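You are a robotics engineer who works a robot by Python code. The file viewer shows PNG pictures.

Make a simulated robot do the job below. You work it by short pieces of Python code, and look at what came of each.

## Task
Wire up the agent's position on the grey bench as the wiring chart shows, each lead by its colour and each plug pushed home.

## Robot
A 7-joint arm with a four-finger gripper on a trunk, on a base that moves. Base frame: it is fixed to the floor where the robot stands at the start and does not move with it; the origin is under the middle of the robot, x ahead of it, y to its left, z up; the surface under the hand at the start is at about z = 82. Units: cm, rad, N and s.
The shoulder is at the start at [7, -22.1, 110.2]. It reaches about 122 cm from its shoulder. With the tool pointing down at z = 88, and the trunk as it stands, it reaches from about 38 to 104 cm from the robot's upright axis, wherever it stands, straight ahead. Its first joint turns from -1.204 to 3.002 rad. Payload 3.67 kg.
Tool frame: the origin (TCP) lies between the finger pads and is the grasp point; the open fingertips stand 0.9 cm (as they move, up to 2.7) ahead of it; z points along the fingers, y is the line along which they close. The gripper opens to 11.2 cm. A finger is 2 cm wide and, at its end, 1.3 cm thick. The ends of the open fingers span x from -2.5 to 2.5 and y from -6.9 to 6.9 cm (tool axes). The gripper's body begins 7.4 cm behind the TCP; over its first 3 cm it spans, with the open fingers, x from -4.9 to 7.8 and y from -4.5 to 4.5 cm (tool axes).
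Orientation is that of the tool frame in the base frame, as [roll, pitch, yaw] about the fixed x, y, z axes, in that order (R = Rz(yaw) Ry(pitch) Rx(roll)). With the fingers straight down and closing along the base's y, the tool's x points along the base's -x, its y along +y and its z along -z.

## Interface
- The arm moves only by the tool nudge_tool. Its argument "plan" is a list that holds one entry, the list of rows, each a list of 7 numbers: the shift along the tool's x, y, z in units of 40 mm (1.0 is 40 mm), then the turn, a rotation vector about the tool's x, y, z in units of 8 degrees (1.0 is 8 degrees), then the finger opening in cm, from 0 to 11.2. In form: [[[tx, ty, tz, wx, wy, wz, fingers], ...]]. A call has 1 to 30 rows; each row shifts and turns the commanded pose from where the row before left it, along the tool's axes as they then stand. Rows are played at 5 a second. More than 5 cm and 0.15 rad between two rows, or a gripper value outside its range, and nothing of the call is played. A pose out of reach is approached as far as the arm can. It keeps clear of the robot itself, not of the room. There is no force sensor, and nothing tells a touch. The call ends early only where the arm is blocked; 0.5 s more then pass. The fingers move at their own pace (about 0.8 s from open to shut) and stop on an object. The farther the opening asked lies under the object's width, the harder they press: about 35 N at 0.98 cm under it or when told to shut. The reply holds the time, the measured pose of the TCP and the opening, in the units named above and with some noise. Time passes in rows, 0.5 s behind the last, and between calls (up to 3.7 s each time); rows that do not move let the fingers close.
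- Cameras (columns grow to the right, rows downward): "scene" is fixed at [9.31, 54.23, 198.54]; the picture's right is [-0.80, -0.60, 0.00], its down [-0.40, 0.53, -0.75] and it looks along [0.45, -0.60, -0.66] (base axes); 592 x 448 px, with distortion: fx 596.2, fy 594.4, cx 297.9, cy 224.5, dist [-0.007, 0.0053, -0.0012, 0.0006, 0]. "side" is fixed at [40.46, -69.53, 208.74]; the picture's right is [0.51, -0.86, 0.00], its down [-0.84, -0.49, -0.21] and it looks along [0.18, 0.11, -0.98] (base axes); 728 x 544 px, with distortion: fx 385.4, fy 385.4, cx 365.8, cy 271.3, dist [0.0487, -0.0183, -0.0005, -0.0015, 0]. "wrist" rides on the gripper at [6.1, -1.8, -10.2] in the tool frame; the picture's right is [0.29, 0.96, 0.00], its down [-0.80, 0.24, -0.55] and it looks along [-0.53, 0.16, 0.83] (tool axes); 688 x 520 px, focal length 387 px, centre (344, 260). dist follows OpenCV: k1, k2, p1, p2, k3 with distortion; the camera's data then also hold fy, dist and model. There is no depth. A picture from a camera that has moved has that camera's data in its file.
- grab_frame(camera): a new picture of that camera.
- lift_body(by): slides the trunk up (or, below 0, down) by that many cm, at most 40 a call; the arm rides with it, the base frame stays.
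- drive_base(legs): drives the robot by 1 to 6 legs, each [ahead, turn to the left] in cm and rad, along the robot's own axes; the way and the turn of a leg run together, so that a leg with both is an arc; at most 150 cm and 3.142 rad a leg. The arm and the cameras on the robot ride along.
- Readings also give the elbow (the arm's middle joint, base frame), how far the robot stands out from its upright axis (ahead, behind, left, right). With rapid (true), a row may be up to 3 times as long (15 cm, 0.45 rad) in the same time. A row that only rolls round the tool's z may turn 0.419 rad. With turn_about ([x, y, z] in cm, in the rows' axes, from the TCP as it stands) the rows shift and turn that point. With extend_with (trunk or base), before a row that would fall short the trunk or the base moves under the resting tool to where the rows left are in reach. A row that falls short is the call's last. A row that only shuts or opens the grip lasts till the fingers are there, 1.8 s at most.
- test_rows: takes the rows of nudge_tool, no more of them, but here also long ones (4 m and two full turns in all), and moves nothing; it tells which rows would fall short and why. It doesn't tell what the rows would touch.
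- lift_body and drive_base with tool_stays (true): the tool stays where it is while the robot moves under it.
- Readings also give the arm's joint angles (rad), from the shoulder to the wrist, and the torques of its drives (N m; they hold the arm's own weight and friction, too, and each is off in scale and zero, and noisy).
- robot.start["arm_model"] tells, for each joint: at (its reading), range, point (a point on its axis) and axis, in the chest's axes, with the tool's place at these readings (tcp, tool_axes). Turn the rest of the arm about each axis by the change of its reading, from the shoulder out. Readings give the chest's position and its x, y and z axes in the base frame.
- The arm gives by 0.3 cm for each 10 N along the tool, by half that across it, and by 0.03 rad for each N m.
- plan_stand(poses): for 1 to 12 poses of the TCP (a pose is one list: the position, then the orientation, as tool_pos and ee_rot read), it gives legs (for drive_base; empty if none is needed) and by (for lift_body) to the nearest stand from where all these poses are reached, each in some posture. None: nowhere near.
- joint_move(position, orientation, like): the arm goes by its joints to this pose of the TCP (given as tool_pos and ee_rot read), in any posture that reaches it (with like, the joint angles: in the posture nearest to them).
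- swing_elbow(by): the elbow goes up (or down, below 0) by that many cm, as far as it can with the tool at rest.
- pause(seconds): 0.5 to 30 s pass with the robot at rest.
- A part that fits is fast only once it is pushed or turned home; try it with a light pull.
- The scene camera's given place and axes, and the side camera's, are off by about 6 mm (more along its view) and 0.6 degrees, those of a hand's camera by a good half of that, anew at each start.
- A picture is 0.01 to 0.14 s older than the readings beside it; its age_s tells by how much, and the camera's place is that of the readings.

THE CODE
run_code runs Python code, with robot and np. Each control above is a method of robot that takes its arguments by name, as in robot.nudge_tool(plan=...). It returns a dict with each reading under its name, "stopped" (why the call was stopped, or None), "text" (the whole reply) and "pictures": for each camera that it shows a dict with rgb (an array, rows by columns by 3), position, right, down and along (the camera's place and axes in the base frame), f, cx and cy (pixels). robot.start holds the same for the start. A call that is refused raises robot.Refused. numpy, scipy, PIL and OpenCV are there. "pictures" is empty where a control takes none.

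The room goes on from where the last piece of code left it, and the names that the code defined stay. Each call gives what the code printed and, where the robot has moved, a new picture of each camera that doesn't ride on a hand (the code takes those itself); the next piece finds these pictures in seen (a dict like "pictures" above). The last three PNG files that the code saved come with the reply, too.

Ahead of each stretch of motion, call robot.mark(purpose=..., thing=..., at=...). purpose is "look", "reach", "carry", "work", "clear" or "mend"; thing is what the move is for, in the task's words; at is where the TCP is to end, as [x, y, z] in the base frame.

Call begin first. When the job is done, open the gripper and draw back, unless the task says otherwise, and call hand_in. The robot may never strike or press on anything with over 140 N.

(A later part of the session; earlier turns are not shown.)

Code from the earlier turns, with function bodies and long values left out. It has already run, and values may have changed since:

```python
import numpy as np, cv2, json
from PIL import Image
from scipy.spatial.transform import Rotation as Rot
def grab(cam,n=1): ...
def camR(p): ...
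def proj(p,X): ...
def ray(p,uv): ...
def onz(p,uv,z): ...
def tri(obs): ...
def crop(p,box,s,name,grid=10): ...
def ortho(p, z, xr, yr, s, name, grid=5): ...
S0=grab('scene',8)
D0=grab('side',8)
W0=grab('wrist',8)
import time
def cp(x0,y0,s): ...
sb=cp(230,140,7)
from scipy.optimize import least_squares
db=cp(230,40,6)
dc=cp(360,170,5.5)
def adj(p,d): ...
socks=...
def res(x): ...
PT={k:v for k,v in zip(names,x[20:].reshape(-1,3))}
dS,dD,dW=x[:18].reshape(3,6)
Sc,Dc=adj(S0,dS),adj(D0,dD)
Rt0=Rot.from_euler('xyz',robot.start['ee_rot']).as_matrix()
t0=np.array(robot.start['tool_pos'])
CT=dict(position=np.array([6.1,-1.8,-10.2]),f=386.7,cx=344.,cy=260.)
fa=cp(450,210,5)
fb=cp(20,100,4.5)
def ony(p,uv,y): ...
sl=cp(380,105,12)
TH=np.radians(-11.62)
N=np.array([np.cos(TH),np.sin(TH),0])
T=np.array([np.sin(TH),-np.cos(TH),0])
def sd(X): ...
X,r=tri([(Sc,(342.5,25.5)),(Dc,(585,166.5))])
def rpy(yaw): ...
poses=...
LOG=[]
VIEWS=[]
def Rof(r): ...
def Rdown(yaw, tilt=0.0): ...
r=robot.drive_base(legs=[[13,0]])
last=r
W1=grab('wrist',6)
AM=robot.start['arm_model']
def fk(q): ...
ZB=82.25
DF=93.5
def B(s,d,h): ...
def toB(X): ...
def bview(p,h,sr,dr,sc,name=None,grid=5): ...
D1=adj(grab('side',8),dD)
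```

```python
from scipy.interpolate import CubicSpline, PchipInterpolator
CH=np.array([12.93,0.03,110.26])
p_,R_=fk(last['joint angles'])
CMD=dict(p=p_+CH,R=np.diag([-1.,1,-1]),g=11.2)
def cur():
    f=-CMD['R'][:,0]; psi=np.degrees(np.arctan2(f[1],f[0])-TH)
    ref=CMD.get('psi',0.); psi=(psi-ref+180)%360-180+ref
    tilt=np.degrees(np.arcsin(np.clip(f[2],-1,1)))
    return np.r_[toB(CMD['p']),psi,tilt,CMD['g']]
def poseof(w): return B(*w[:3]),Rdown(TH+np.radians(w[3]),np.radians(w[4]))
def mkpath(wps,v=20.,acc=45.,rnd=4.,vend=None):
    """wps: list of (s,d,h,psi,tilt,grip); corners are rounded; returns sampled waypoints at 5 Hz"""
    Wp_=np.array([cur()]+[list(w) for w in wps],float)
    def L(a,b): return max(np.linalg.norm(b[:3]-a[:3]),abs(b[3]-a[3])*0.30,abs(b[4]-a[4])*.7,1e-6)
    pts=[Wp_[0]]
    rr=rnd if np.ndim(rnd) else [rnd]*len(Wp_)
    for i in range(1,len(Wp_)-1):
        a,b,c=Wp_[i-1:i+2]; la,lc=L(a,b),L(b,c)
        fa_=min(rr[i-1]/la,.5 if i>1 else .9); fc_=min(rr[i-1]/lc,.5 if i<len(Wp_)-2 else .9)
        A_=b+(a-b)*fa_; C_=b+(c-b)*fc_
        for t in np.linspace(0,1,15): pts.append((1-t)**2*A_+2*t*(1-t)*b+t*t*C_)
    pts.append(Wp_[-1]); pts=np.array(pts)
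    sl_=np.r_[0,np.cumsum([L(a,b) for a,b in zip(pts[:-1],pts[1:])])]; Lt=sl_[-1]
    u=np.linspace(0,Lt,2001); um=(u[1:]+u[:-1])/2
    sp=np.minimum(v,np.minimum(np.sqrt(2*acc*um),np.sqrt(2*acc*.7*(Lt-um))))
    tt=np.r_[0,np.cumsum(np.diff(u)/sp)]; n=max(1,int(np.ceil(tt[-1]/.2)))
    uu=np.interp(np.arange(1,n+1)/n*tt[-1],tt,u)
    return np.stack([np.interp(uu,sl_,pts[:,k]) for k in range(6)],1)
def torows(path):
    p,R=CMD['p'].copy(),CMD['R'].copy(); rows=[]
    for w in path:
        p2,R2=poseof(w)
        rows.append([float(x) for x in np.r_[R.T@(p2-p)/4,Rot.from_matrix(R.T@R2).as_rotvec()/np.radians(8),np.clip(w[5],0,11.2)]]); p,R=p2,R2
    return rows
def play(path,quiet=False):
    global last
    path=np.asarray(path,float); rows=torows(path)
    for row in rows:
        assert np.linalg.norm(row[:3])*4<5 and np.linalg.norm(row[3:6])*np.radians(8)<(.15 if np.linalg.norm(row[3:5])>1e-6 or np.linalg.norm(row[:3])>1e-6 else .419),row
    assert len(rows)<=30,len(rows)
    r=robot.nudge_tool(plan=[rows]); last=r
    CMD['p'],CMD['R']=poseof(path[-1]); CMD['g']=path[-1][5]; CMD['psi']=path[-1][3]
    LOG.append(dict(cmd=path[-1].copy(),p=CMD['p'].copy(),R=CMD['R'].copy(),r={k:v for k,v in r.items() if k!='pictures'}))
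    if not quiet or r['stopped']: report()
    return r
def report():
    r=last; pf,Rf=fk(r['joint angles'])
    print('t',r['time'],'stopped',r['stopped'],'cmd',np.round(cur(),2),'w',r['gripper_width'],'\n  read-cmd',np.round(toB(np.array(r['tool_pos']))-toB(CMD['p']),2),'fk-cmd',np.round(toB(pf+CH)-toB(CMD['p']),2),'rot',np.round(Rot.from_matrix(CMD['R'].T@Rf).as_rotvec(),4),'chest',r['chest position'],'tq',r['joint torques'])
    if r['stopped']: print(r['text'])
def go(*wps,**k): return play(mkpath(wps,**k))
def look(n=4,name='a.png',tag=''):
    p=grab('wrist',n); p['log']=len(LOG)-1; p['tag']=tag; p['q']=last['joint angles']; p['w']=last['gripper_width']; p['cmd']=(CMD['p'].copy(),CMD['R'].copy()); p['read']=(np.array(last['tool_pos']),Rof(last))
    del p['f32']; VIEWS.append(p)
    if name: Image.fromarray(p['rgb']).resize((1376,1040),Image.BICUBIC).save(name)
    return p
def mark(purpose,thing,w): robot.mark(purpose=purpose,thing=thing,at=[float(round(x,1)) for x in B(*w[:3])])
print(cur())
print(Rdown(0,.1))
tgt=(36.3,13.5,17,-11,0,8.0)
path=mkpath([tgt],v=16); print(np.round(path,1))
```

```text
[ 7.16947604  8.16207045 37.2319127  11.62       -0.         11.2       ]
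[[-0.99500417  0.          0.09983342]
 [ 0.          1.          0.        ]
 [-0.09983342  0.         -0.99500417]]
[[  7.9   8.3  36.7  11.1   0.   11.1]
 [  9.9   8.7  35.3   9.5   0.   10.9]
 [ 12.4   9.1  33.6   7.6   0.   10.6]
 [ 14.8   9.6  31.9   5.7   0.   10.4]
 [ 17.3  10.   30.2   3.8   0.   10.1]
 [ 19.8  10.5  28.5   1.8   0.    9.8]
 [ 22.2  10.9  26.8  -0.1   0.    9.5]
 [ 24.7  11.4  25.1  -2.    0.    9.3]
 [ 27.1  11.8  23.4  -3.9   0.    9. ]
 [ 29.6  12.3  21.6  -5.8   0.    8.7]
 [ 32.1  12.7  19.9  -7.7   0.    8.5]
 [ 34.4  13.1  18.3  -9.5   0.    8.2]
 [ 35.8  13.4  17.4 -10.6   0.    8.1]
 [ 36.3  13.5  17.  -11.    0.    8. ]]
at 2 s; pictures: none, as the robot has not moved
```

```python
mark('reach','pink lead plug',(36.8,11.8,2.9))
play(path); W2=look(6)
```

```text
t 5.1 stopped None cmd [ 36.3  13.5  17.  -11.   -0.    8. ] w 8.1 
  read-cmd [-0.03 -0.1   0.03] fk-cmd [-0.04  0.06  0.12] rot [-0.0004  0.0057  0.0017] chest [12.96, 0.03, 110.25] tq [26.9, -17.85, 2.97, -11.31, -0.07, 0.26, 0.02]
at 5 s; pictures: scene, side, a.png
```

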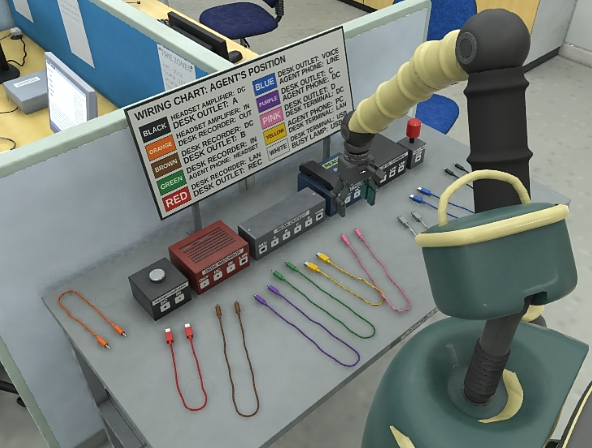

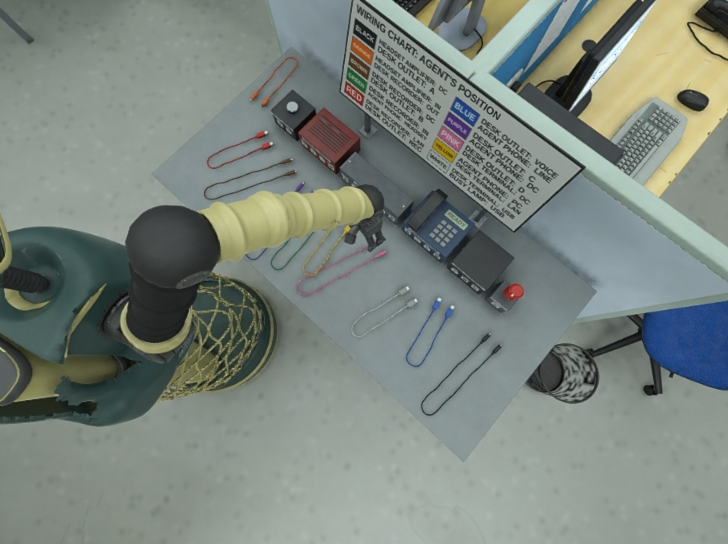

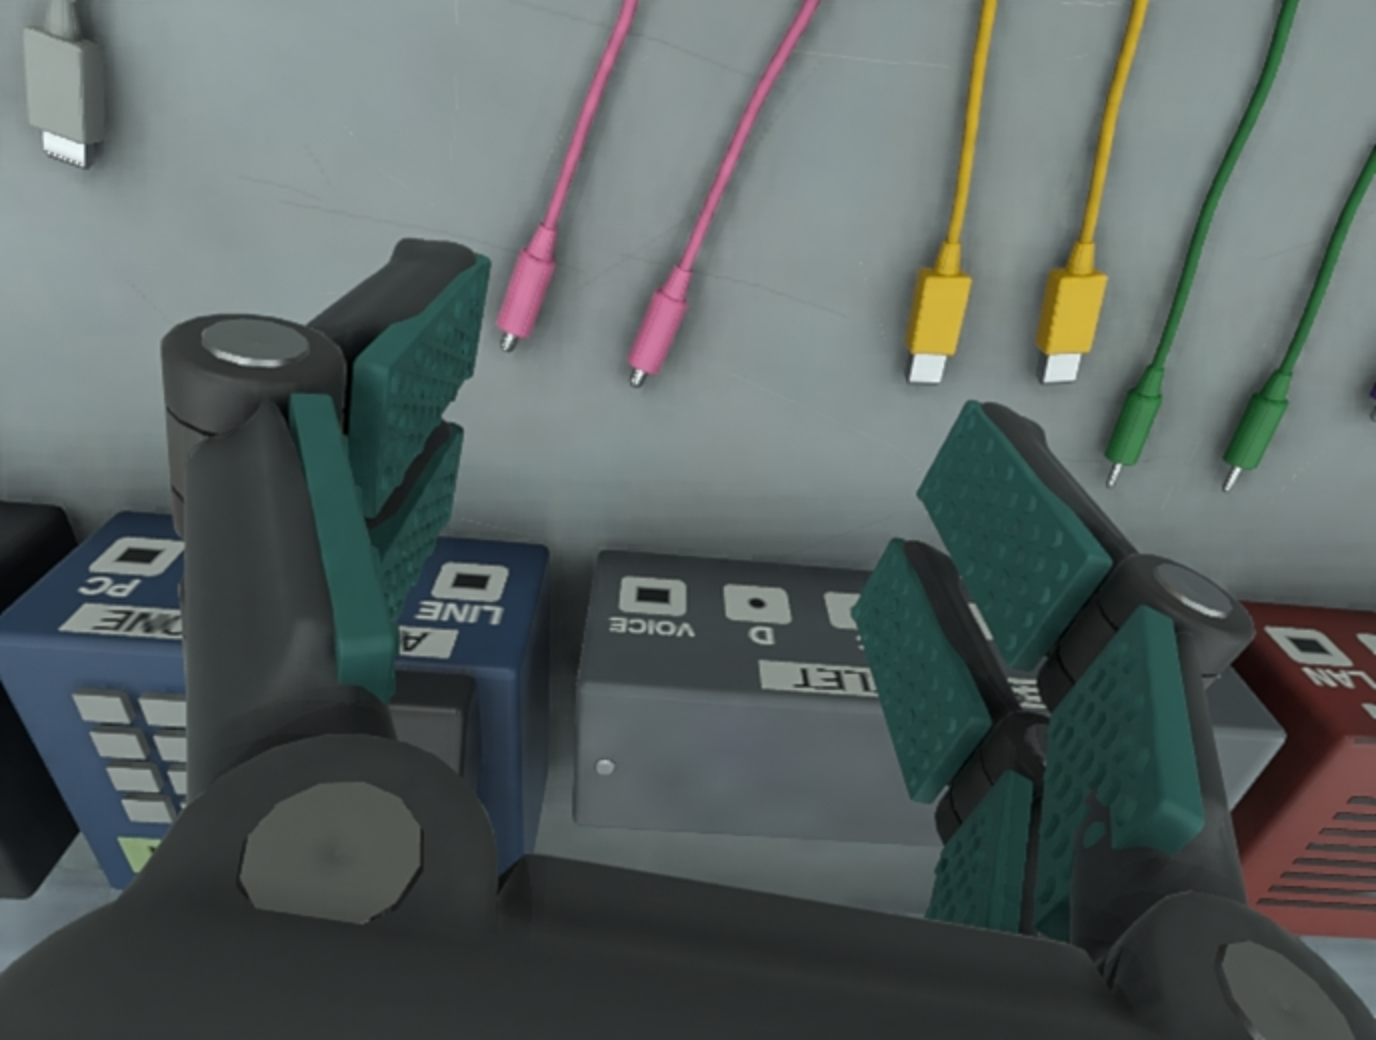

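```python
def fview(p,sr,hr,sc,d=0.,name=None,grid=0):
    ss=np.arange(sr[0],sr[1],1/sc); hs=np.arange(hr[1],hr[0],-1/sc)
    S_,H_=np.meshgrid(ss,hs)
    X=S_[...,None]*T+(DF-d)*N+(ZB+H_)[...,None]*np.array([0,0,1.])
    uv=proj(p,X).astype(np.float32); uv[((X-p['position'])@p['along'])<1]=-9
    im=cv2.remap(p['rgb'],uv[...,0],uv[...,1],cv2.INTER_CUBIC)
    if grid:
        ov=im.copy()
        for v in np.arange(np.ceil(hr[0]/grid)*grid,hr[1],grid):
            r=int(round((hr[1]-v)*sc)); cv2.line(ov,(0,r),(im.shape[1],r),(0,255,255),1)
            for I in(im,ov): cv2.putText(I,'%g'%v,(2,r-2),0,0.4,(255,255,0),1)
        for v in np.arange(np.ceil(sr[0]/grid)*grid,sr[1],grid):
            c=int(round((v-sr[0])*sc)); cv2.line(ov,(c,0),(c,im.shape[0]),(0,255,255),1)
            for I in(im,ov): cv2.putText(I,'%g'%v,(c+2,12),0,0.4,(255,255,0),1)
        im=cv2.addWeighted(im,.82,ov,.18,0)
    if name: Image.fromarray(im).save(name)
    return im
print('cam in tool',Rof(last).T@(W2['position']-np.array(last['tool_pos'])), CMD['R'].T@(W2['position']-CMD['p']),np.round(camR(W2)@Rof(last),4))
fview(W2,(25,49),(-1,9),60,name='a.png',grid=1)
bview(W2,.6,(11,46),(4,18),42,'b.png',1)
fa=cp(0,0,1)
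crop(W2,(70,110,260,330),5,'c.png',10);
```

```text
cam in tool [  6.09857517  -1.8347867  -10.24865058] [  5.94033515  -1.78223467 -10.32      ] [[ 0.2888  0.9573  0.002 ]
 [-0.7971  0.2417 -0.5534]
 [-0.5303  0.1583  0.833 ]]
at 5 s; pictures: a.png, b.png, c.png
```

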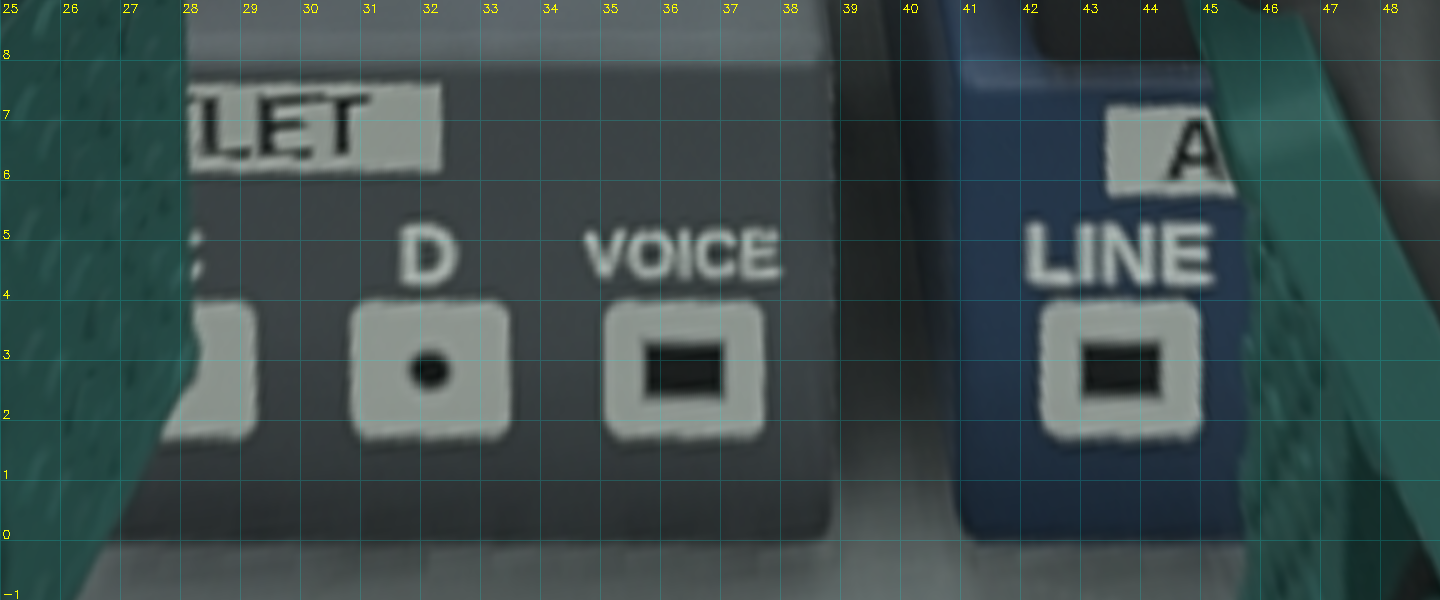

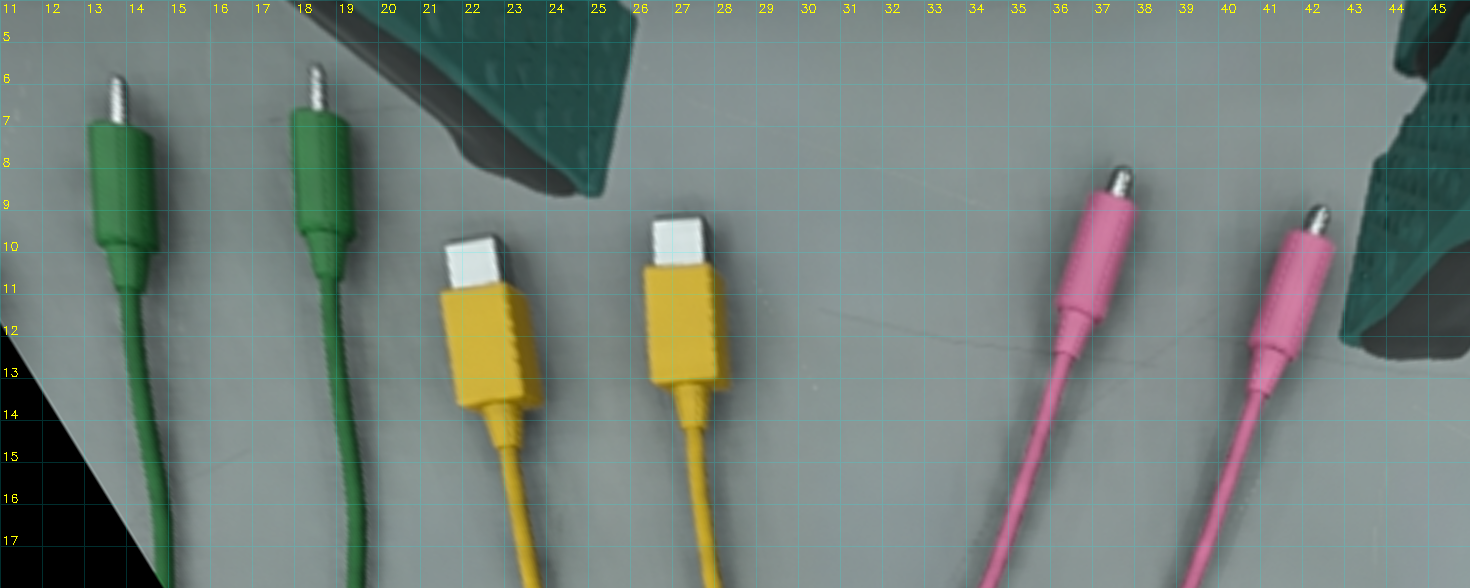

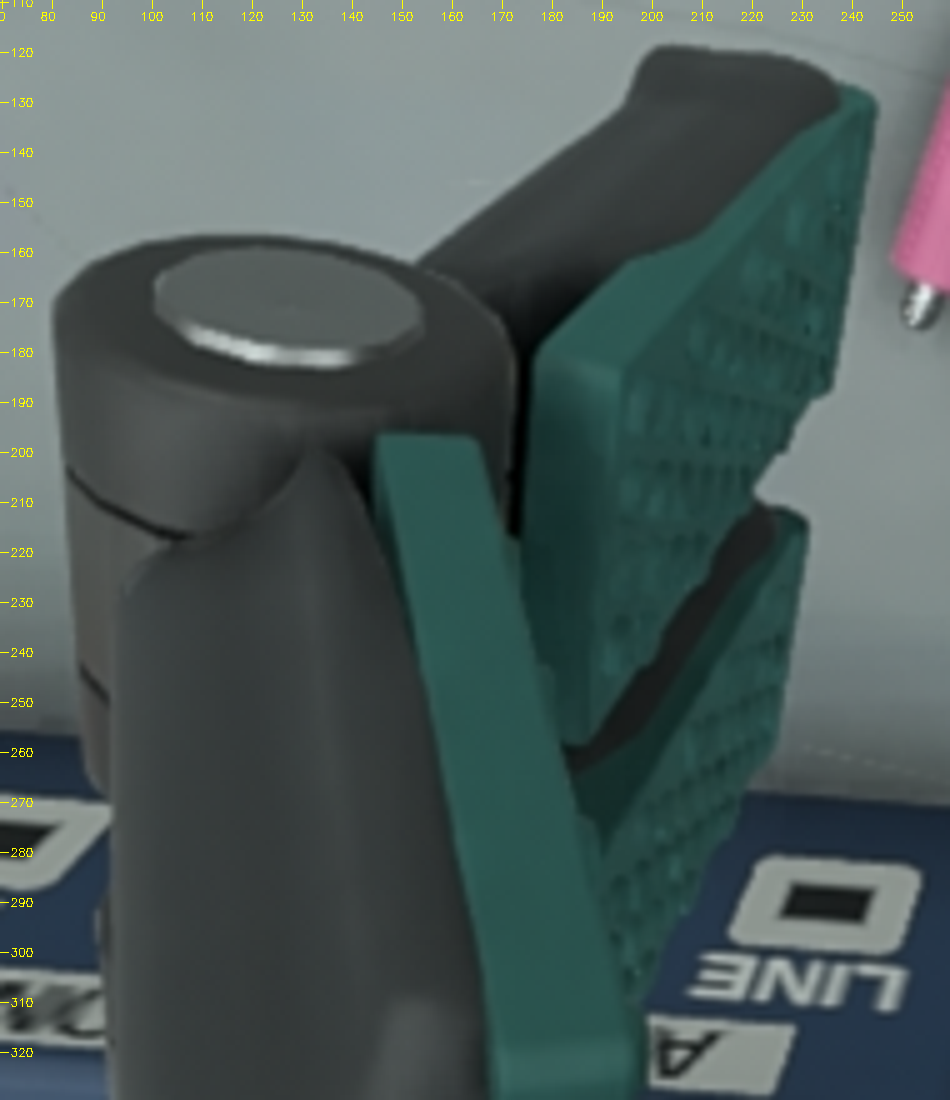

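```python
go((36.7,11.9,6.0,-14,0,3.6),v=14); W3=look(6)
print('cam in tool',Rof(last).T@(W3['position']-np.array(last['tool_pos'])), CMD['R'].T@(W3['position']-CMD['p']),np.round(camR(W3)@Rof(last),4))
bview(W3,.6,(25,46),(4,18),60,'b.png',1);
```

```text
t 6.9 stopped None cmd [ 36.7  11.9   6.  -14.   -0.    3.6] w 3.55 
  read-cmd [ 0.02 -0.04  0.23] fk-cmd [-0.13  0.02  0.2 ] rot [0.0015 0.0041 0.0017] chest [12.92, 0.01, 110.25] tq [31.23, -18.77, 1.76, -9.59, -0.14, 0.23, -0.2]
cam in tool [  6.03331885  -1.62859532 -10.1933675 ] [  5.95071115  -1.61852881 -10.45      ] [[ 0.2886  0.9574 -0.0017]
 [-0.7975  0.2394 -0.5537]
 [-0.5297  0.1612  0.8326]]
at 7 s; pictures: scene, side, a.png, b.png
```

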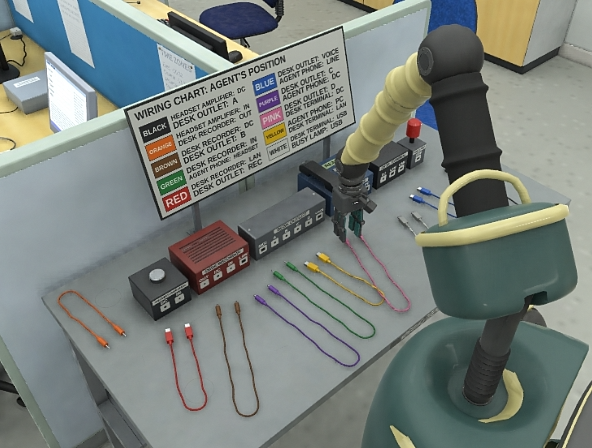

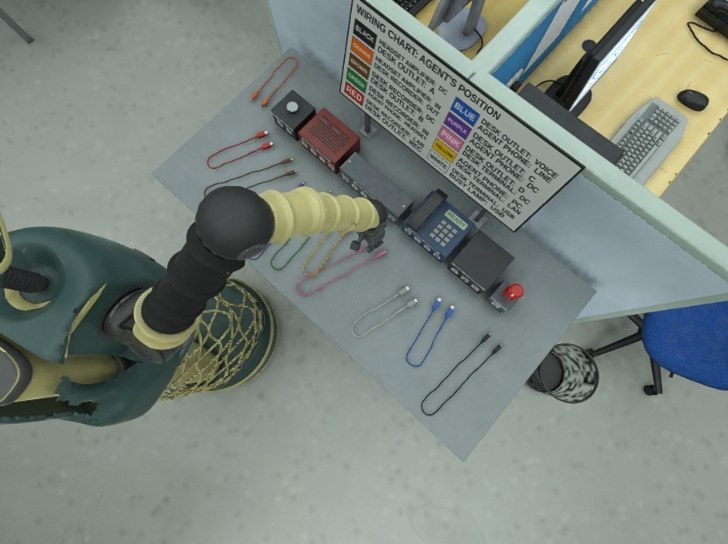

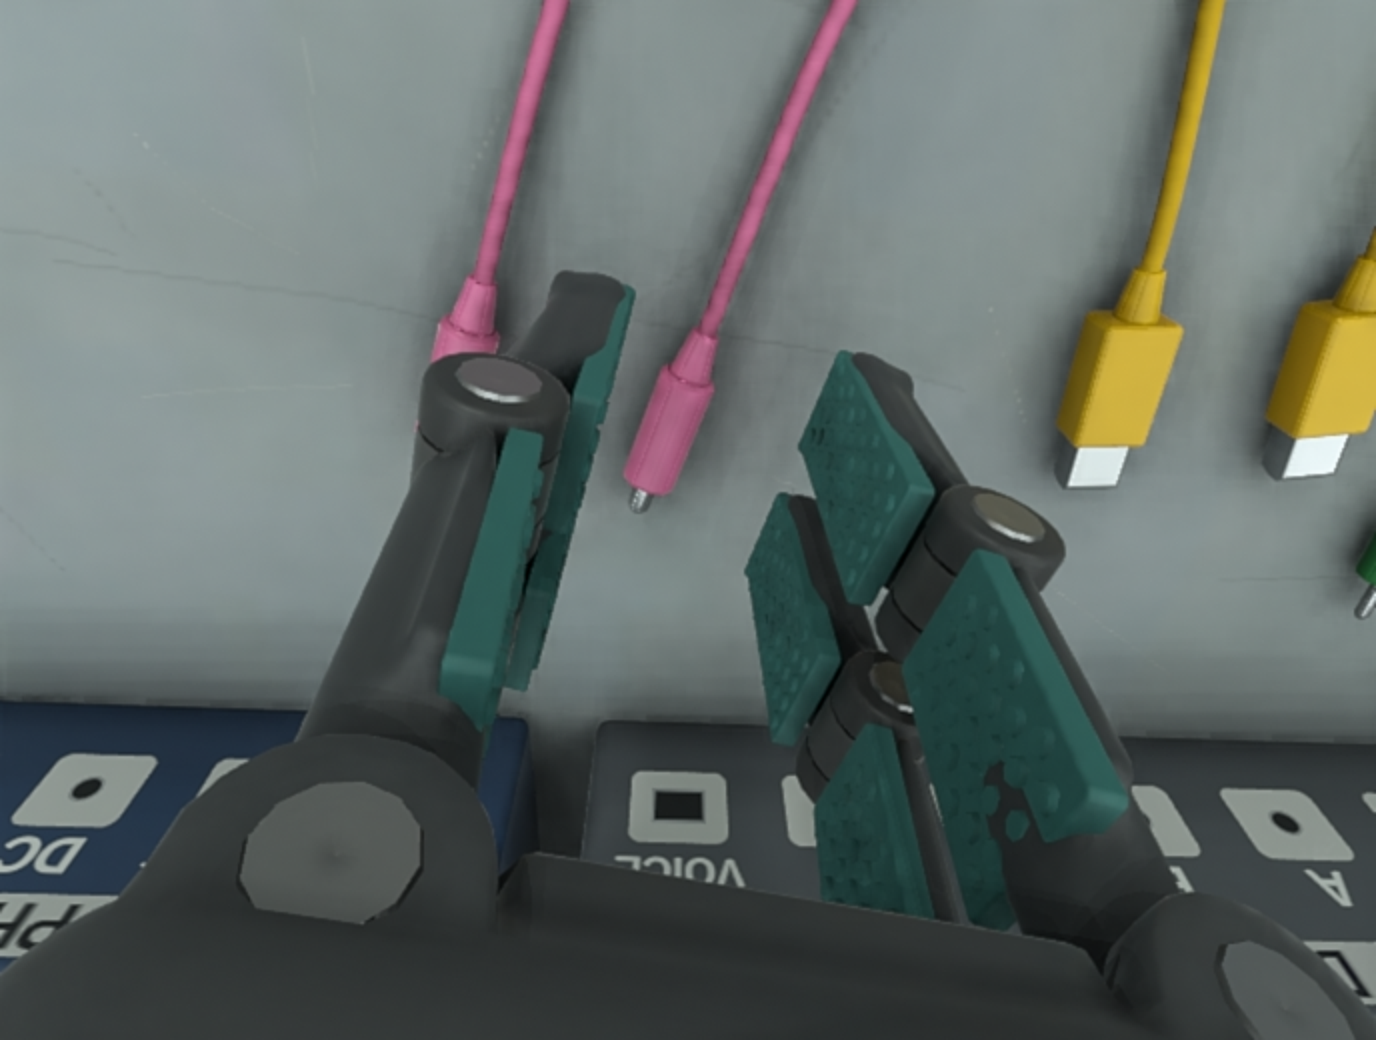

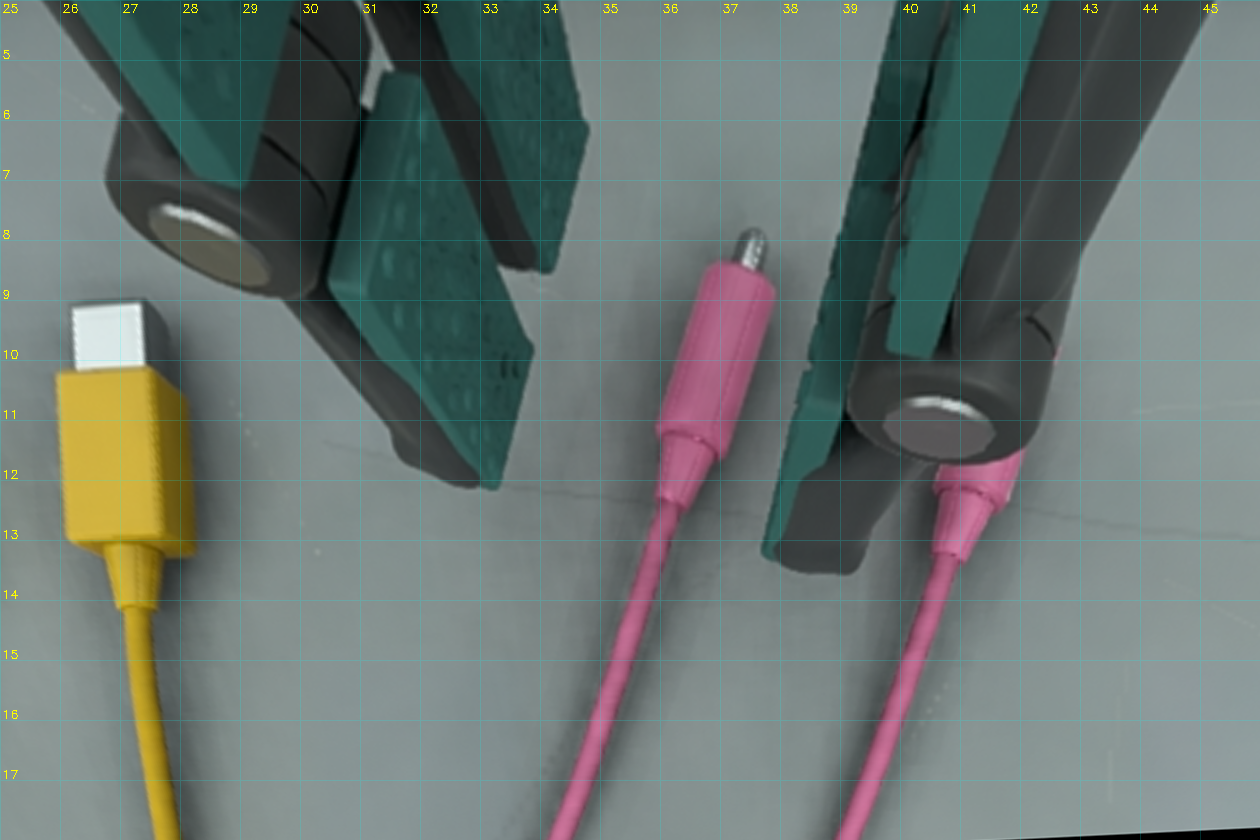

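```python
from scipy.ndimage import map_coordinates, gaussian_filter1d
from scipy.spatial import ConvexHull
W0.update(q=robot.start['joint angles'],ch=np.array([0,0.02,110.26])); W1.update(q=W0['q'])
SP=4.22
SK={k:float(PT[k]@T) for k in socks}
KIND=dict(aDC='b',aIN='j',rOUT='j',rDC='b',rIN='j',rLAN='r',oREC='r',oA='b',oB='b',oC='b',oD='b',oVOICE='r',pLINE='r',pHEAD='j',pDC='b',pPC='r',tDC='b',tLAN='r',tUSB='u',lUSB='u')
def mkcam(pos,Rc,rgb=None): return dict(position=pos,right=Rc[0],down=Rc[1],along=Rc[2],f=386.7,cx=344.,cy=260.,rgb=rgb)
HE0=dict(p=np.array([6.08,-1.82,-10.24]),R=Rot.from_matrix(np.array([[.288,.9576,0],[-.797,.240,-.5545],[-.531,.1595,.832]])).as_matrix())
def toolcam(he): return HE0['p']+he[:3], HE0['R']@Rot.from_rotvec(he[3:]).as_matrix().T
def fkpose(v):
    p,R=fk(v['q']); return p+v.get('ch',CH),R
def viewcam(v,he,dv=np.zeros(6)):
    p,R=fkpose(v); p=p+dv[:3]; R=Rot.from_rotvec(dv[3:]).as_matrix()@R
    cp_,cR=toolcam(he); return mkcam(p+R@cp_,cR@R.T,v['rgb'])
def samp(im,uv):
    sh=uv.shape[:-1]; uv=uv.reshape(-1,2)
    return np.stack([map_coordinates(im[...,c],[uv[:,1],uv[:,0]],order=1,mode='nearest') for c in range(3)],-1).reshape(sh+(3,))
def findedges(im,uv,nrm,k,mode):
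    """returns offset along nrm, strength, inner and outer colour"""
    t=np.arange(-k-3,k+3.01,.25)
    pr=samp(im.astype(np.float32),uv[:,None]+t[None,:,None]*nrm[:,None])
    g=gaussian_filter1d(pr,2.5,axis=1,order=1)*4
    if mode=='fall': sc=-g.mean(-1)
    elif mode=='rise': sc=g.mean(-1)
    elif isinstance(mode,str): sc=np.linalg.norm(g,axis=-1)/1.73
    else: sc=-(g@mode)
    sc2=sc.copy(); sc2[:,:12]=-1e9; sc2[:,-12:]=-1e9
    i=sc2.argmax(1); a=np.arange(len(i)); y0,y1,y2=sc[a,i-1],sc[a,i],sc[a,i+1]
    off=t[i]+.25*np.clip(.5*(y0-y2)/np.minimum(y0-2*y1+y2,-1e-6),-1,1)
    ok=(y1>=y0)&(y1>=y2)&(uv[:,0]>4)&(uv[:,0]<683)&(uv[:,1]>4)&(uv[:,1]<515)
    return off,np.where(ok,y1,0),pr[a,i-8],pr[a,i+8]
G=dict(th=TH,df=DF,zs=85.27,pw=2.66,ph=2.3,rb=.34,rj=.24,rw=1.34,rh=.92,uw=1.36,uh=.62,sp=SP)
for dv_ in 'aroptl': G['s'+dv_]=float(np.mean([SK[k] for k in socks if k[0]==dv_]))
IDX={k:[j for j in socks if j[0]==k[0]].index(k)-(len([j for j in socks if j[0]==k[0]])-1)/2 for k in socks}
def axesG(G): 
    th=G['th']; return np.array([np.cos(th),np.sin(th),0]),np.array([np.sin(th),-np.cos(th),0])
def sockpos(G,k):
    n,t=axesG(G); piv=T*32+N*G['df']
    return piv+t*(G['s'+k[0]]+IDX[k]*G['sp']-32)+np.array([0,0,G['zs']])
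def rectpts(w,h,m,nw=8,nh=6):
    a=np.linspace(-1,1,nw)*(w/2-m); b=np.linspace(-1,1,nh)*(h/2-m)
    P=np.r_[np.c_[a,0*a+h/2],np.c_[a,0*a-h/2],np.c_[0*b+w/2,b],np.c_[0*b-w/2,b]]
    Nn=np.r_[np.tile([0,1],(nw,1)),np.tile([0,-1],(nw,1)),np.tile([1,0],(nh,1)),np.tile([-1,0],(nh,1))]
    return P,Nn
def platepts(G,k):
    P,Nn=rectpts(G['pw'],G['ph'],.45); kd=KIND[k]
    if kd in 'bj':
        a=np.arange(12)*np.pi/6; N2=np.c_[np.cos(a),np.sin(a)]; P2=N2*G['r'+kd]
    else: P2,N2=rectpts(G[kd+'w'],G[kd+'h'],.2,4,2)
    P=np.r_[P,P2]; Nn=np.r_[Nn,N2]; n,t=axesG(G); E=np.array([t,[0,0,1.]])
    return sockpos(G,k)+P@E,Nn@E,np.c_[-Nn[:,1],Nn[:,0]]@E
def imnormal(cam,X,Nn,Tn):
    uv=proj(cam,X); tn=proj(cam,X+.01*Tn)-uv; tn/=np.linalg.norm(tn,axis=1)[:,None]
    nr=np.c_[tn[:,1],-tn[:,0]]; sg=np.sign(((proj(cam,X+.01*Nn)-uv)*nr).sum(1)); return uv,nr*sg[:,None]
def isteal(c): return (c[:,1]-c[:,0]>14)&(c[:,1]>=c[:,2]-2)
def plateobs(cam,G,k,kk=3):
    X,Nn,Tn=platepts(G,k)
    if ((X-cam['position'])@cam['along']).min()<2: return None
    uv,nr=imnormal(cam,X,Nn,Tn)
    o1=findedges(cam['rgb'],uv[:28],nr[:28],kk,'fall'); o2=findedges(cam['rgb'],uv[28:],nr[28:],kk,'rise')
    off=np.r_[o1[0],o2[0]]; st=np.r_[o1[1],o2[1]]; light=np.r_[o1[2],o2[3]]; dark=np.r_[o1[3],o2[2]]
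    ok=(st>14)&(light.mean(1)>105)&(np.ptp(light,axis=1)<22)&(dark.mean(1)<light.mean(1)-55)&~isteal(dark)
    return ok,uv+off[:,None]*nr,nr
def overlay(cam,items,name,box=None,s=2):
    box=box or (0,0,688,520); im=crop(cam,box,s,None,0)
    for uv,col in items:
        for u,v in uv: cv2.circle(im,(int((u-box[0]+.5)*s*16-8),int((v-box[1]+.5)*s*16-8)),int(16*1.2),col,-1,cv2.LINE_AA,4)
    if name: Image.fromarray(im).save(name)
    return im
he=np.zeros(6)
ims=[]
for v in (W0,W2,W3):
    c=viewcam(v,he); it=[]
    for k in socks:
        o=plateobs(c,G,k,4)
        if o is None: continue
        it.append((proj(c,platepts(G,k)[0]),(255,0,0))); it.append((o[1][o[0]],(0,255,0)))
    ims.append(overlay(c,it,'abc'[len(ims)]+'.png'))
```

```text
at 7 s; pictures: a.png, b.png, c.png
```

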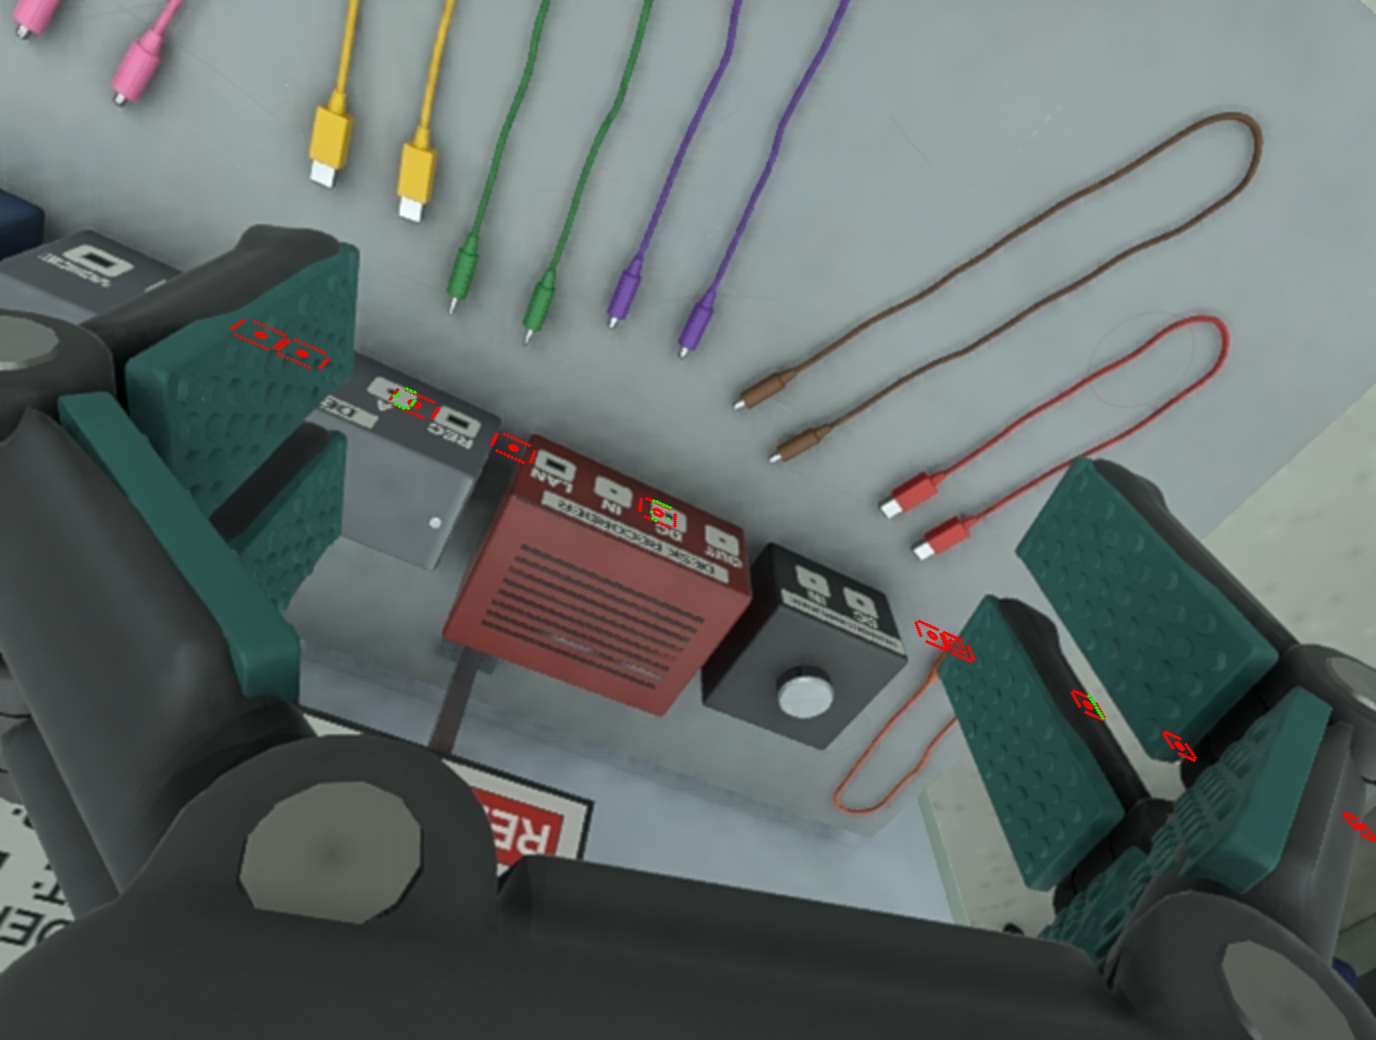

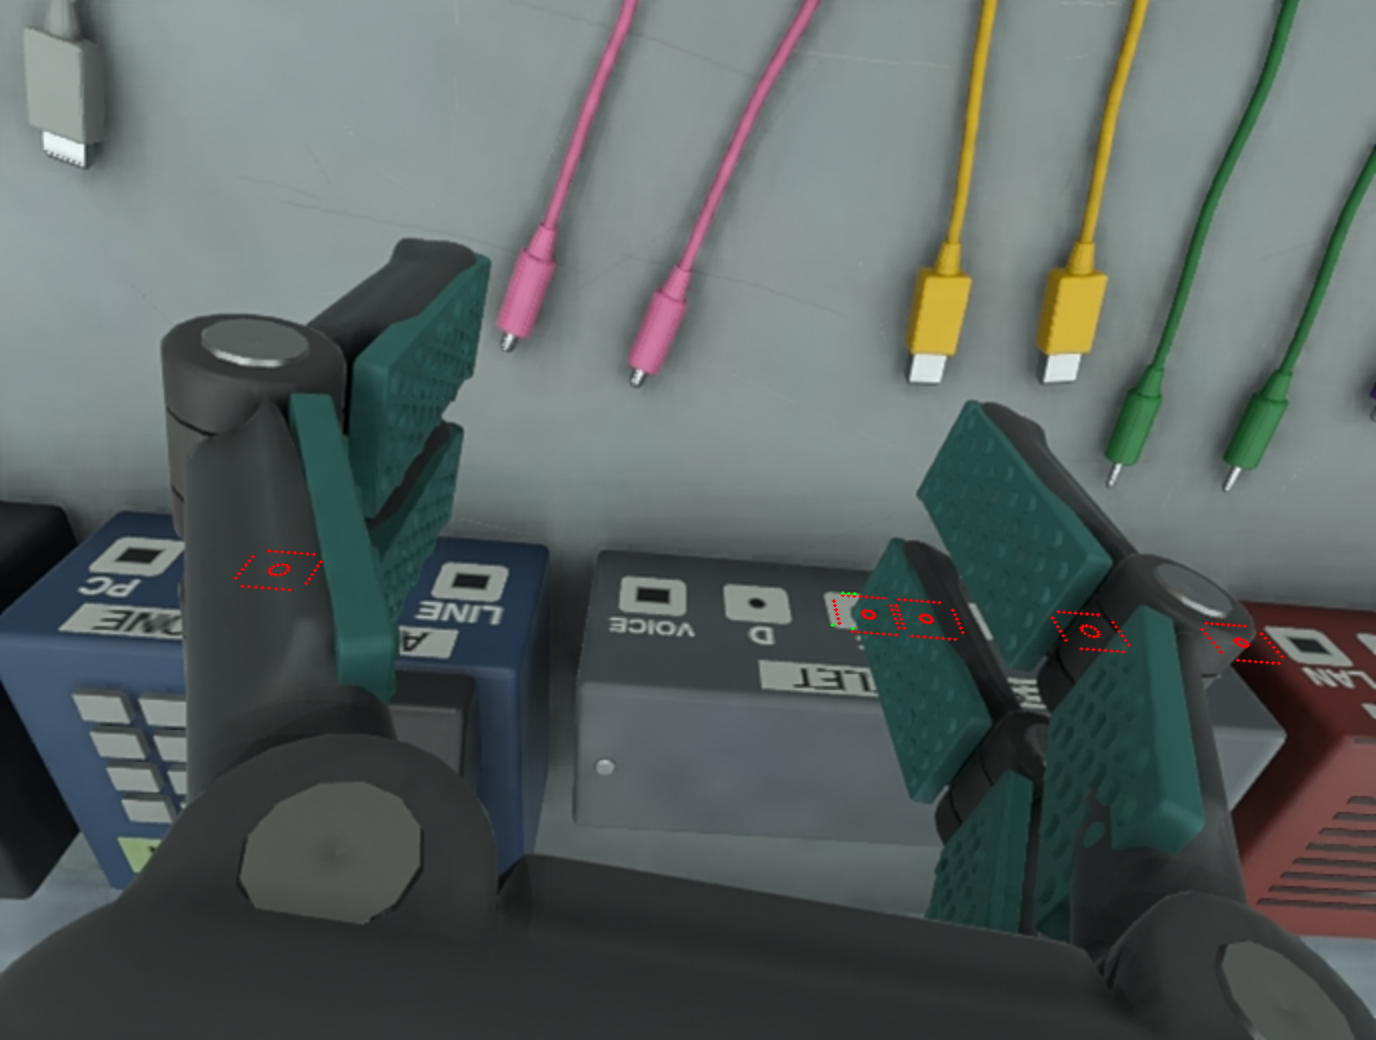

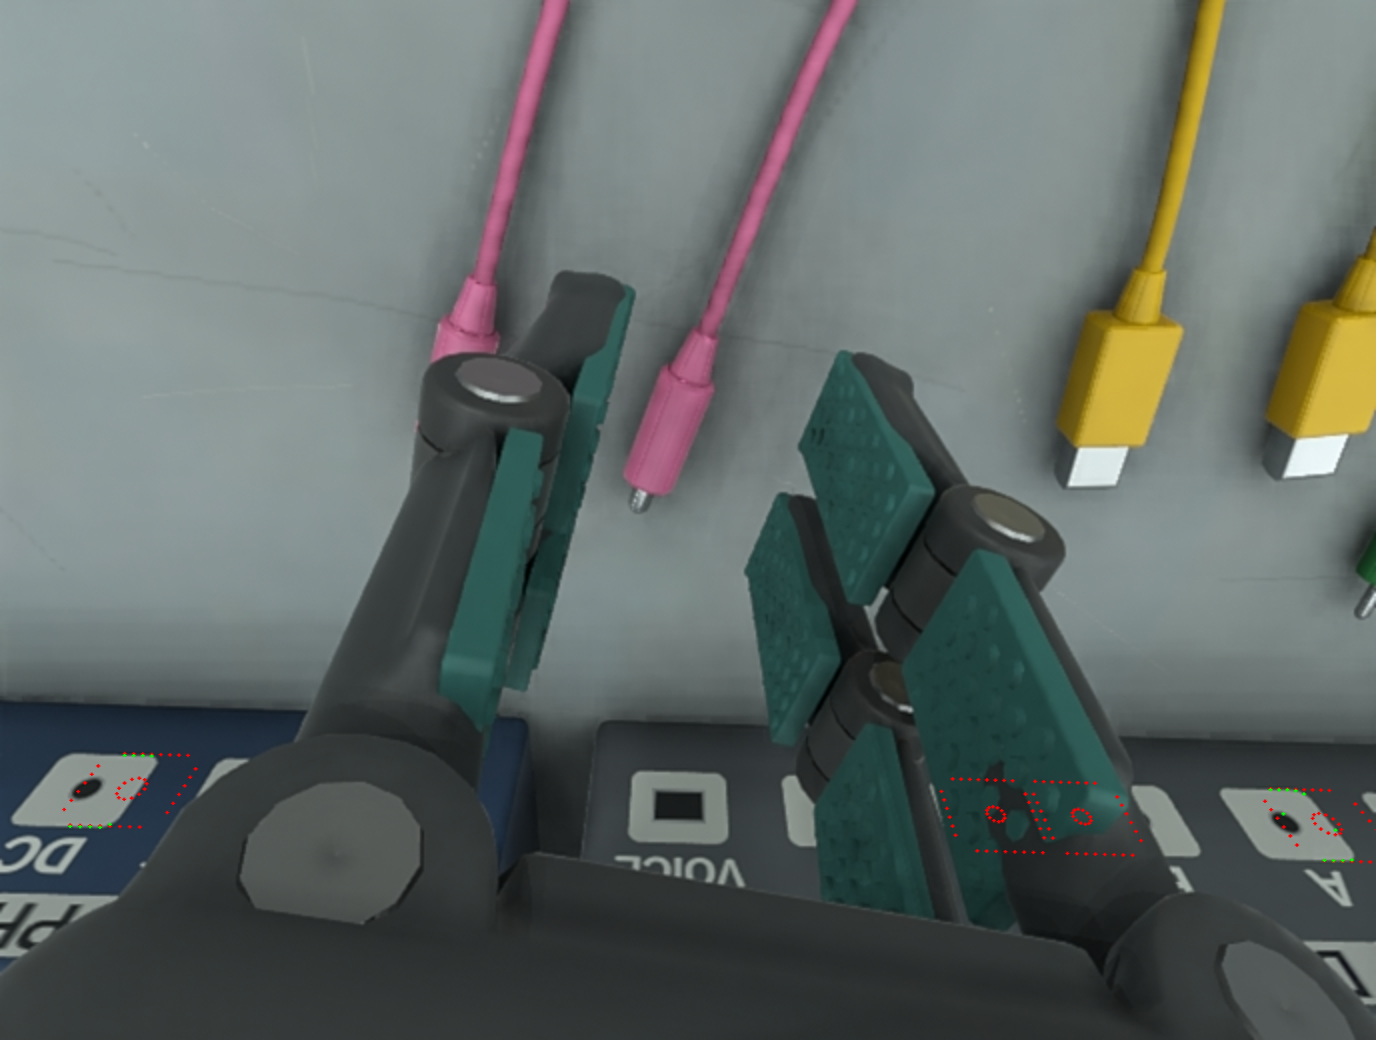

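```python
G['pitch']=4.22
def sockpos(G,k):
    n,t=axesG(G); piv=T*32+N*G['df']
    return piv+t*(G['s'+k[0]]+IDX[k]*G['pitch']-32)+np.array([0,0,G['zs']])
G.update(zb=82.25,b_r=.6,b_L=2.8,j_r=.6,j_L=2.8,r_w=1.55,r_h=1.3,r_L=2.8,u_w=1.6,u_h=1.0,u_L=2.8)
# plug frame: origin at the shoulder, x towards the tip, z up
def plugmodel(G,kd,cp):
    """silhouette samples for a camera at cp (plug frame): returns a spec that can be re-evaluated"""
    spec=[]
    if kd in 'bj':
        a0=np.arctan2(cp[2],cp[1]); da=np.arccos(G[kd+'_r']/np.hypot(cp[1],cp[2]))
        for sg in(1,-1):
            for f in np.linspace(.08,.92,14): spec.append((-f,np.cos(a0+sg*da),np.sin(a0+sg*da),0,np.cos(a0+sg*da),np.sin(a0+sg*da),1,0,0))
        front=cp[0]>0; back=cp[0]<-G[kd+'_L']
        for xe,vis,sx in((0,front,1),(-1,back,-1)):
            for a in np.linspace(-1,1,11)*(da-.35):
                aa=a0+a+(np.pi if vis else 0)
                if vis and abs(a)<.85: continue
                spec.append((xe,np.cos(aa),np.sin(aa),sx,0,0,0,-np.sin(aa),np.cos(aa)))
    else:
        hs=np.array([G[kd+'_L'],G[kd+'_w'],G[kd+'_h']])/2; c=cp-np.array([-hs[0],0,0])
        for ax in range(3):
            o=[i for i in range(3) if i!=ax]
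            for s1 in(1,-1):
                for s2 in(1,-1):
                    v1=c[o[0]]*s1>hs[o[0]]; v2=c[o[1]]*s2>hs[o[1]]
                    if v1==v2: continue
                    for f in np.linspace(-.8,.8,12 if ax==0 else 7):
                        P=np.zeros(3); P[ax]=f; P[o[0]]=s1; P[o[1]]=s2
                        if ax==1 and P[2]<0 and (P[0]>0 or abs(f)<.65): continue
                        nn=np.zeros(3); nn[o[0]]=s1*hs[o[0]]; nn[o[1]]=s2*hs[o[1]]; tt=np.zeros(3); tt[ax]=1
                        spec.append((P[0]/2-.5,P[1],P[2],*nn,*tt))
    return np.array(spec,float)
def halfh(G,kd): return G[kd+'_r'] if kd in 'bj' else G[kd+'_h']/2
def plugscale(G,kd): return np.array([G[kd+'_L'],G[kd+'_r'],G[kd+'_r']]) if kd in 'bj' else np.array([G[kd+'_L'],G[kd+'_w']/2,G[kd+'_h']/2])
def plugpts(G,kd,spec,p,R): return p+(spec[:,:3]*plugscale(G,kd))@R.T
COL=dict(pink=(200,100,150),yellow=(205,170,45),green=(50,120,65),purple=(100,55,150),brown=(110,75,45),red=(190,55,55),blue=(55,90,180),orange=(215,105,45),black=(40,42,42),white=(150,155,150))
PK=dict(pink='b',yellow='r',green='j',purple='b',brown='b',red='r',blue='r',orange='j',black='b',white='u')
def chroma(c): c=np.asarray(c,float); return c-c.mean(-1,keepdims=True)
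def plugobs(cam,G,col,p,R,kk=3):
    kd=PK[col]; spec=plugmodel(G,kd,R.T@(cam['position']-p)); X=plugpts(G,kd,spec,p,R)
    if ((X-cam['position'])@cam['along']).min()<2: return spec,np.zeros(len(X),bool),X[:,:2],X[:,:2]
    uv,nr=imnormal(cam,X,spec[:,3:6]@R.T,spec[:,6:9]@R.T)
    if col=='black':
        off,st,ci,co=findedges(cam['rgb'],uv,nr,kk,'rise'); ok=(st>6)&(ci.mean(1)<75)&~isteal(ci)
    elif col=='white':
        off,st,ci,co=findedges(cam['rgb'],uv,nr,kk,'any'); ok=(st>3)&(ci.mean(1)>80)
    else:
        m=chroma(COL[col])-chroma((125,135,135)); amp=np.linalg.norm(m); m=m/amp
        off,st,ci,co=findedges(cam['rgb'],uv,nr,kk,m)
        cc=chroma(ci)-chroma((125,135,135))*.7; ok=(st>amp*.06)&(cc@m>.3*amp)&(cc@m>.88*np.linalg.norm(cc,axis=1))&((chroma(co)@m)<.45*(chroma(ci)@m))
    return spec,ok,uv+off[:,None]*nr,nr
def lying(G,col,x):
    X=B(x[0],x[1],0); X[2]=G['zb']+halfh(G,PK[col])
    return X,Rot.from_euler('z',TH+np.radians(x[2])).as_matrix()
PL={'pink1':[37.5,8.7,-15],'pink2':[42.2,9.6,-15],'yellow1':[22.4,10.95,7],'yellow2':[27.1,10.4,3],'green1':[13.9,7.0,3],'green2':[18.6,6.7,3],
    'purple1':[4.7,10.6,3],'purple2':[9.45,10.2,3],'brown1':[-4.75,6.9,-28],'brown2':[-0.5,9.1,-28],'red1':[-18.8,5.7,-22],'red2':[-14.35,7.5,-22]}
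def bundle(views,vplugs,free,iters=(5,3,2,2),sig_p=.05,sig_r=.001,verbose=True):
    global he
    pls=sorted({k for l in vplugs for k in l})
    for v in views: v.setdefault('dv',np.zeros(6))
    for kk in iters:
        obs=[]
        for v,pl in zip(views,vplugs):
            c=viewcam(v,he,v['dv']); o=[];o2=[]
            for k in socks:
                if k in v.get('skip',()): continue
                q=plateobs(c,G,k,kk)
                if q is not None and q[0].sum()>=9 and np.linalg.norm(proj(c,sockpos(G,k)+[0,0,1.])-proj(c,sockpos(G,k)))>3.5: o.append((k,)+q)
            for k in pl:
                q=plugobs(c,G,k[:-1],*lying(G,k[:-1],PL[k]),kk)
                if q[1].sum()>=10: o2.append((k,)+q)
            obs.append((o,o2))
        def unpack(x):
            g=dict(G); g.update(zip(free,x[6:6+len(free)])); j=6+len(free)
            return x[:6],g,x[j:j+6*len(views)].reshape(-1,6),dict(zip(pls,x[j+6*len(views):].reshape(-1,3)))
        def f(x):
            h,g,dvs,P=unpack(x); r=[]
            for v,dv,(o,o2) in zip(views,dvs,obs):
                c=viewcam(v,h,dv)
                for k,ok,uv,nr in o: r.append((((proj(c,platepts(g,k)[0])-uv)*nr).sum(1))[ok]/.35)
                for k,spec,ok,uv,nr in o2: r.append((((proj(c,plugpts(g,PK[k[:-1]],spec,*lying(g,k[:-1],P[k])))-uv)*nr).sum(1))[ok]/.5)
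            r=np.concatenate(r); r=np.sign(r)*np.sqrt(2*(np.sqrt(1+r*r)-1))
            pri=[(h-HEP[0])/HEP[1]]+[dv/np.array(v.get('sig',[sig_p]*3+[sig_r]*3)) for v,dv in zip(views,dvs)]+[np.array([(g[k]-GP[k])/(.01 if k=='th' else .5) for k in free])]+[(P[k]-np.array(PL[k]))/np.array([2,2,20]) for k in pls]
            return np.concatenate([r]+pri)
        x0=np.r_[he,[G[k] for k in free],np.concatenate([v['dv'] for v in views]),np.array([PL[k] for k in pls]).ravel()]
        s=least_squares(f,x0,x_scale='jac',max_nfev=12)
        he,g,dvs,P=unpack(s.x); G.update(g)
        for v,dv in zip(views,dvs): v['dv']=dv
        for k in pls: PL[k]=list(P[k])
    sd_=np.sqrt(np.diag(np.linalg.inv(s.jac.T@s.jac)))
    if verbose:
        print('rms',np.std(s.fun),len(s.fun),'he',np.round(he,4),'+-',np.round(sd_[:6],4))
        print({k:(round(G[k],4),round(e,4)) for k,e in zip(free,sd_[6:])})
        for v,(o,o2) in zip(views,obs): print(np.round(v['dv'],4),[(q[0],int(q[1].sum())) for q in o],[(q[0],int(q[2].sum())) for q in o2])
        print({k:np.round(PL[k],2).tolist() for k in pls})
    return obs
GP=dict(G); HEP=(np.zeros(6),np.array([.2]*3+[.005]*3))
W0['sig']=[.15,.15,.05,.001,.001,.002]
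vs=[W0,W1,W2,W3]; vp=[list(PL),['green2','green1','purple1','purple2','brown1','brown2','red1','red2'],['pink1','pink2','yellow1','yellow2','green1','green2'],['pink1','yellow1','yellow2']]
t=time.time()
obs=bundle(vs,vp,['th','df','zs','zb','pw','ph','rb','rj','rw','rh','pitch','sa','sr','so','sp','b_r','b_L','j_r','j_L','r_w','r_h','r_L'],iters=(6,4,2,2))
print(time.time()-t)
def show(v,ob,name,box=None,s=2):
    c=viewcam(v,he,v['dv']); it=[]
    for k,ok,uv,nr in ob[0]: it+=[(proj(c,platepts(G,k)[0]),(255,0,0)),(uv[ok],(0,255,0))]
    for k,spec,ok,uv,nr in ob[1]: it+=[(proj(c,plugpts(G,PK[k[:-1]],spec,*lying(G,k[:-1],PL[k]))),(255,0,0)),(uv[ok],(0,255,255))]
    overlay(c,it,name,box,s)
show(W0,obs[0],'a.png');show(W2,obs[2],'b.png');show(W3,obs[3],'c.png')
```

```text
Traceback (most recent call last):
  File "code15", line 103, in <module>
    obs=bundle(vs,vp,['th','df','zs','zb','pw','ph','rb','rj','rw','rh','pitch','sa','sr','so','sp','b_r','b_L','j_r','j_L','r_w','r_h','r_L'],iters=(6,4,2,2))
  File "code15", line 72, in bundle
    q=plugobs(c,G,k[:-1],*lying(G,k[:-1],PL[k]),kk)
  File "code15", line 51, in plugobs
    off,st,ci,co=findedges(cam['rgb'],uv,nr,kk,m)
                 ~~~~~~~~~^^^^^^^^^^^^^^^^^^^^^^^
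  File "code14", line 24, in findedges
    if mode=='fall': sc=-g.mean(-1)
       ^^^^^^^^^^^^
ValueError: The truth value of an array with more than one element is ambiguous. Use a.any() or a.all()
at 7 s; pictures: none, as the robot has not moved
```

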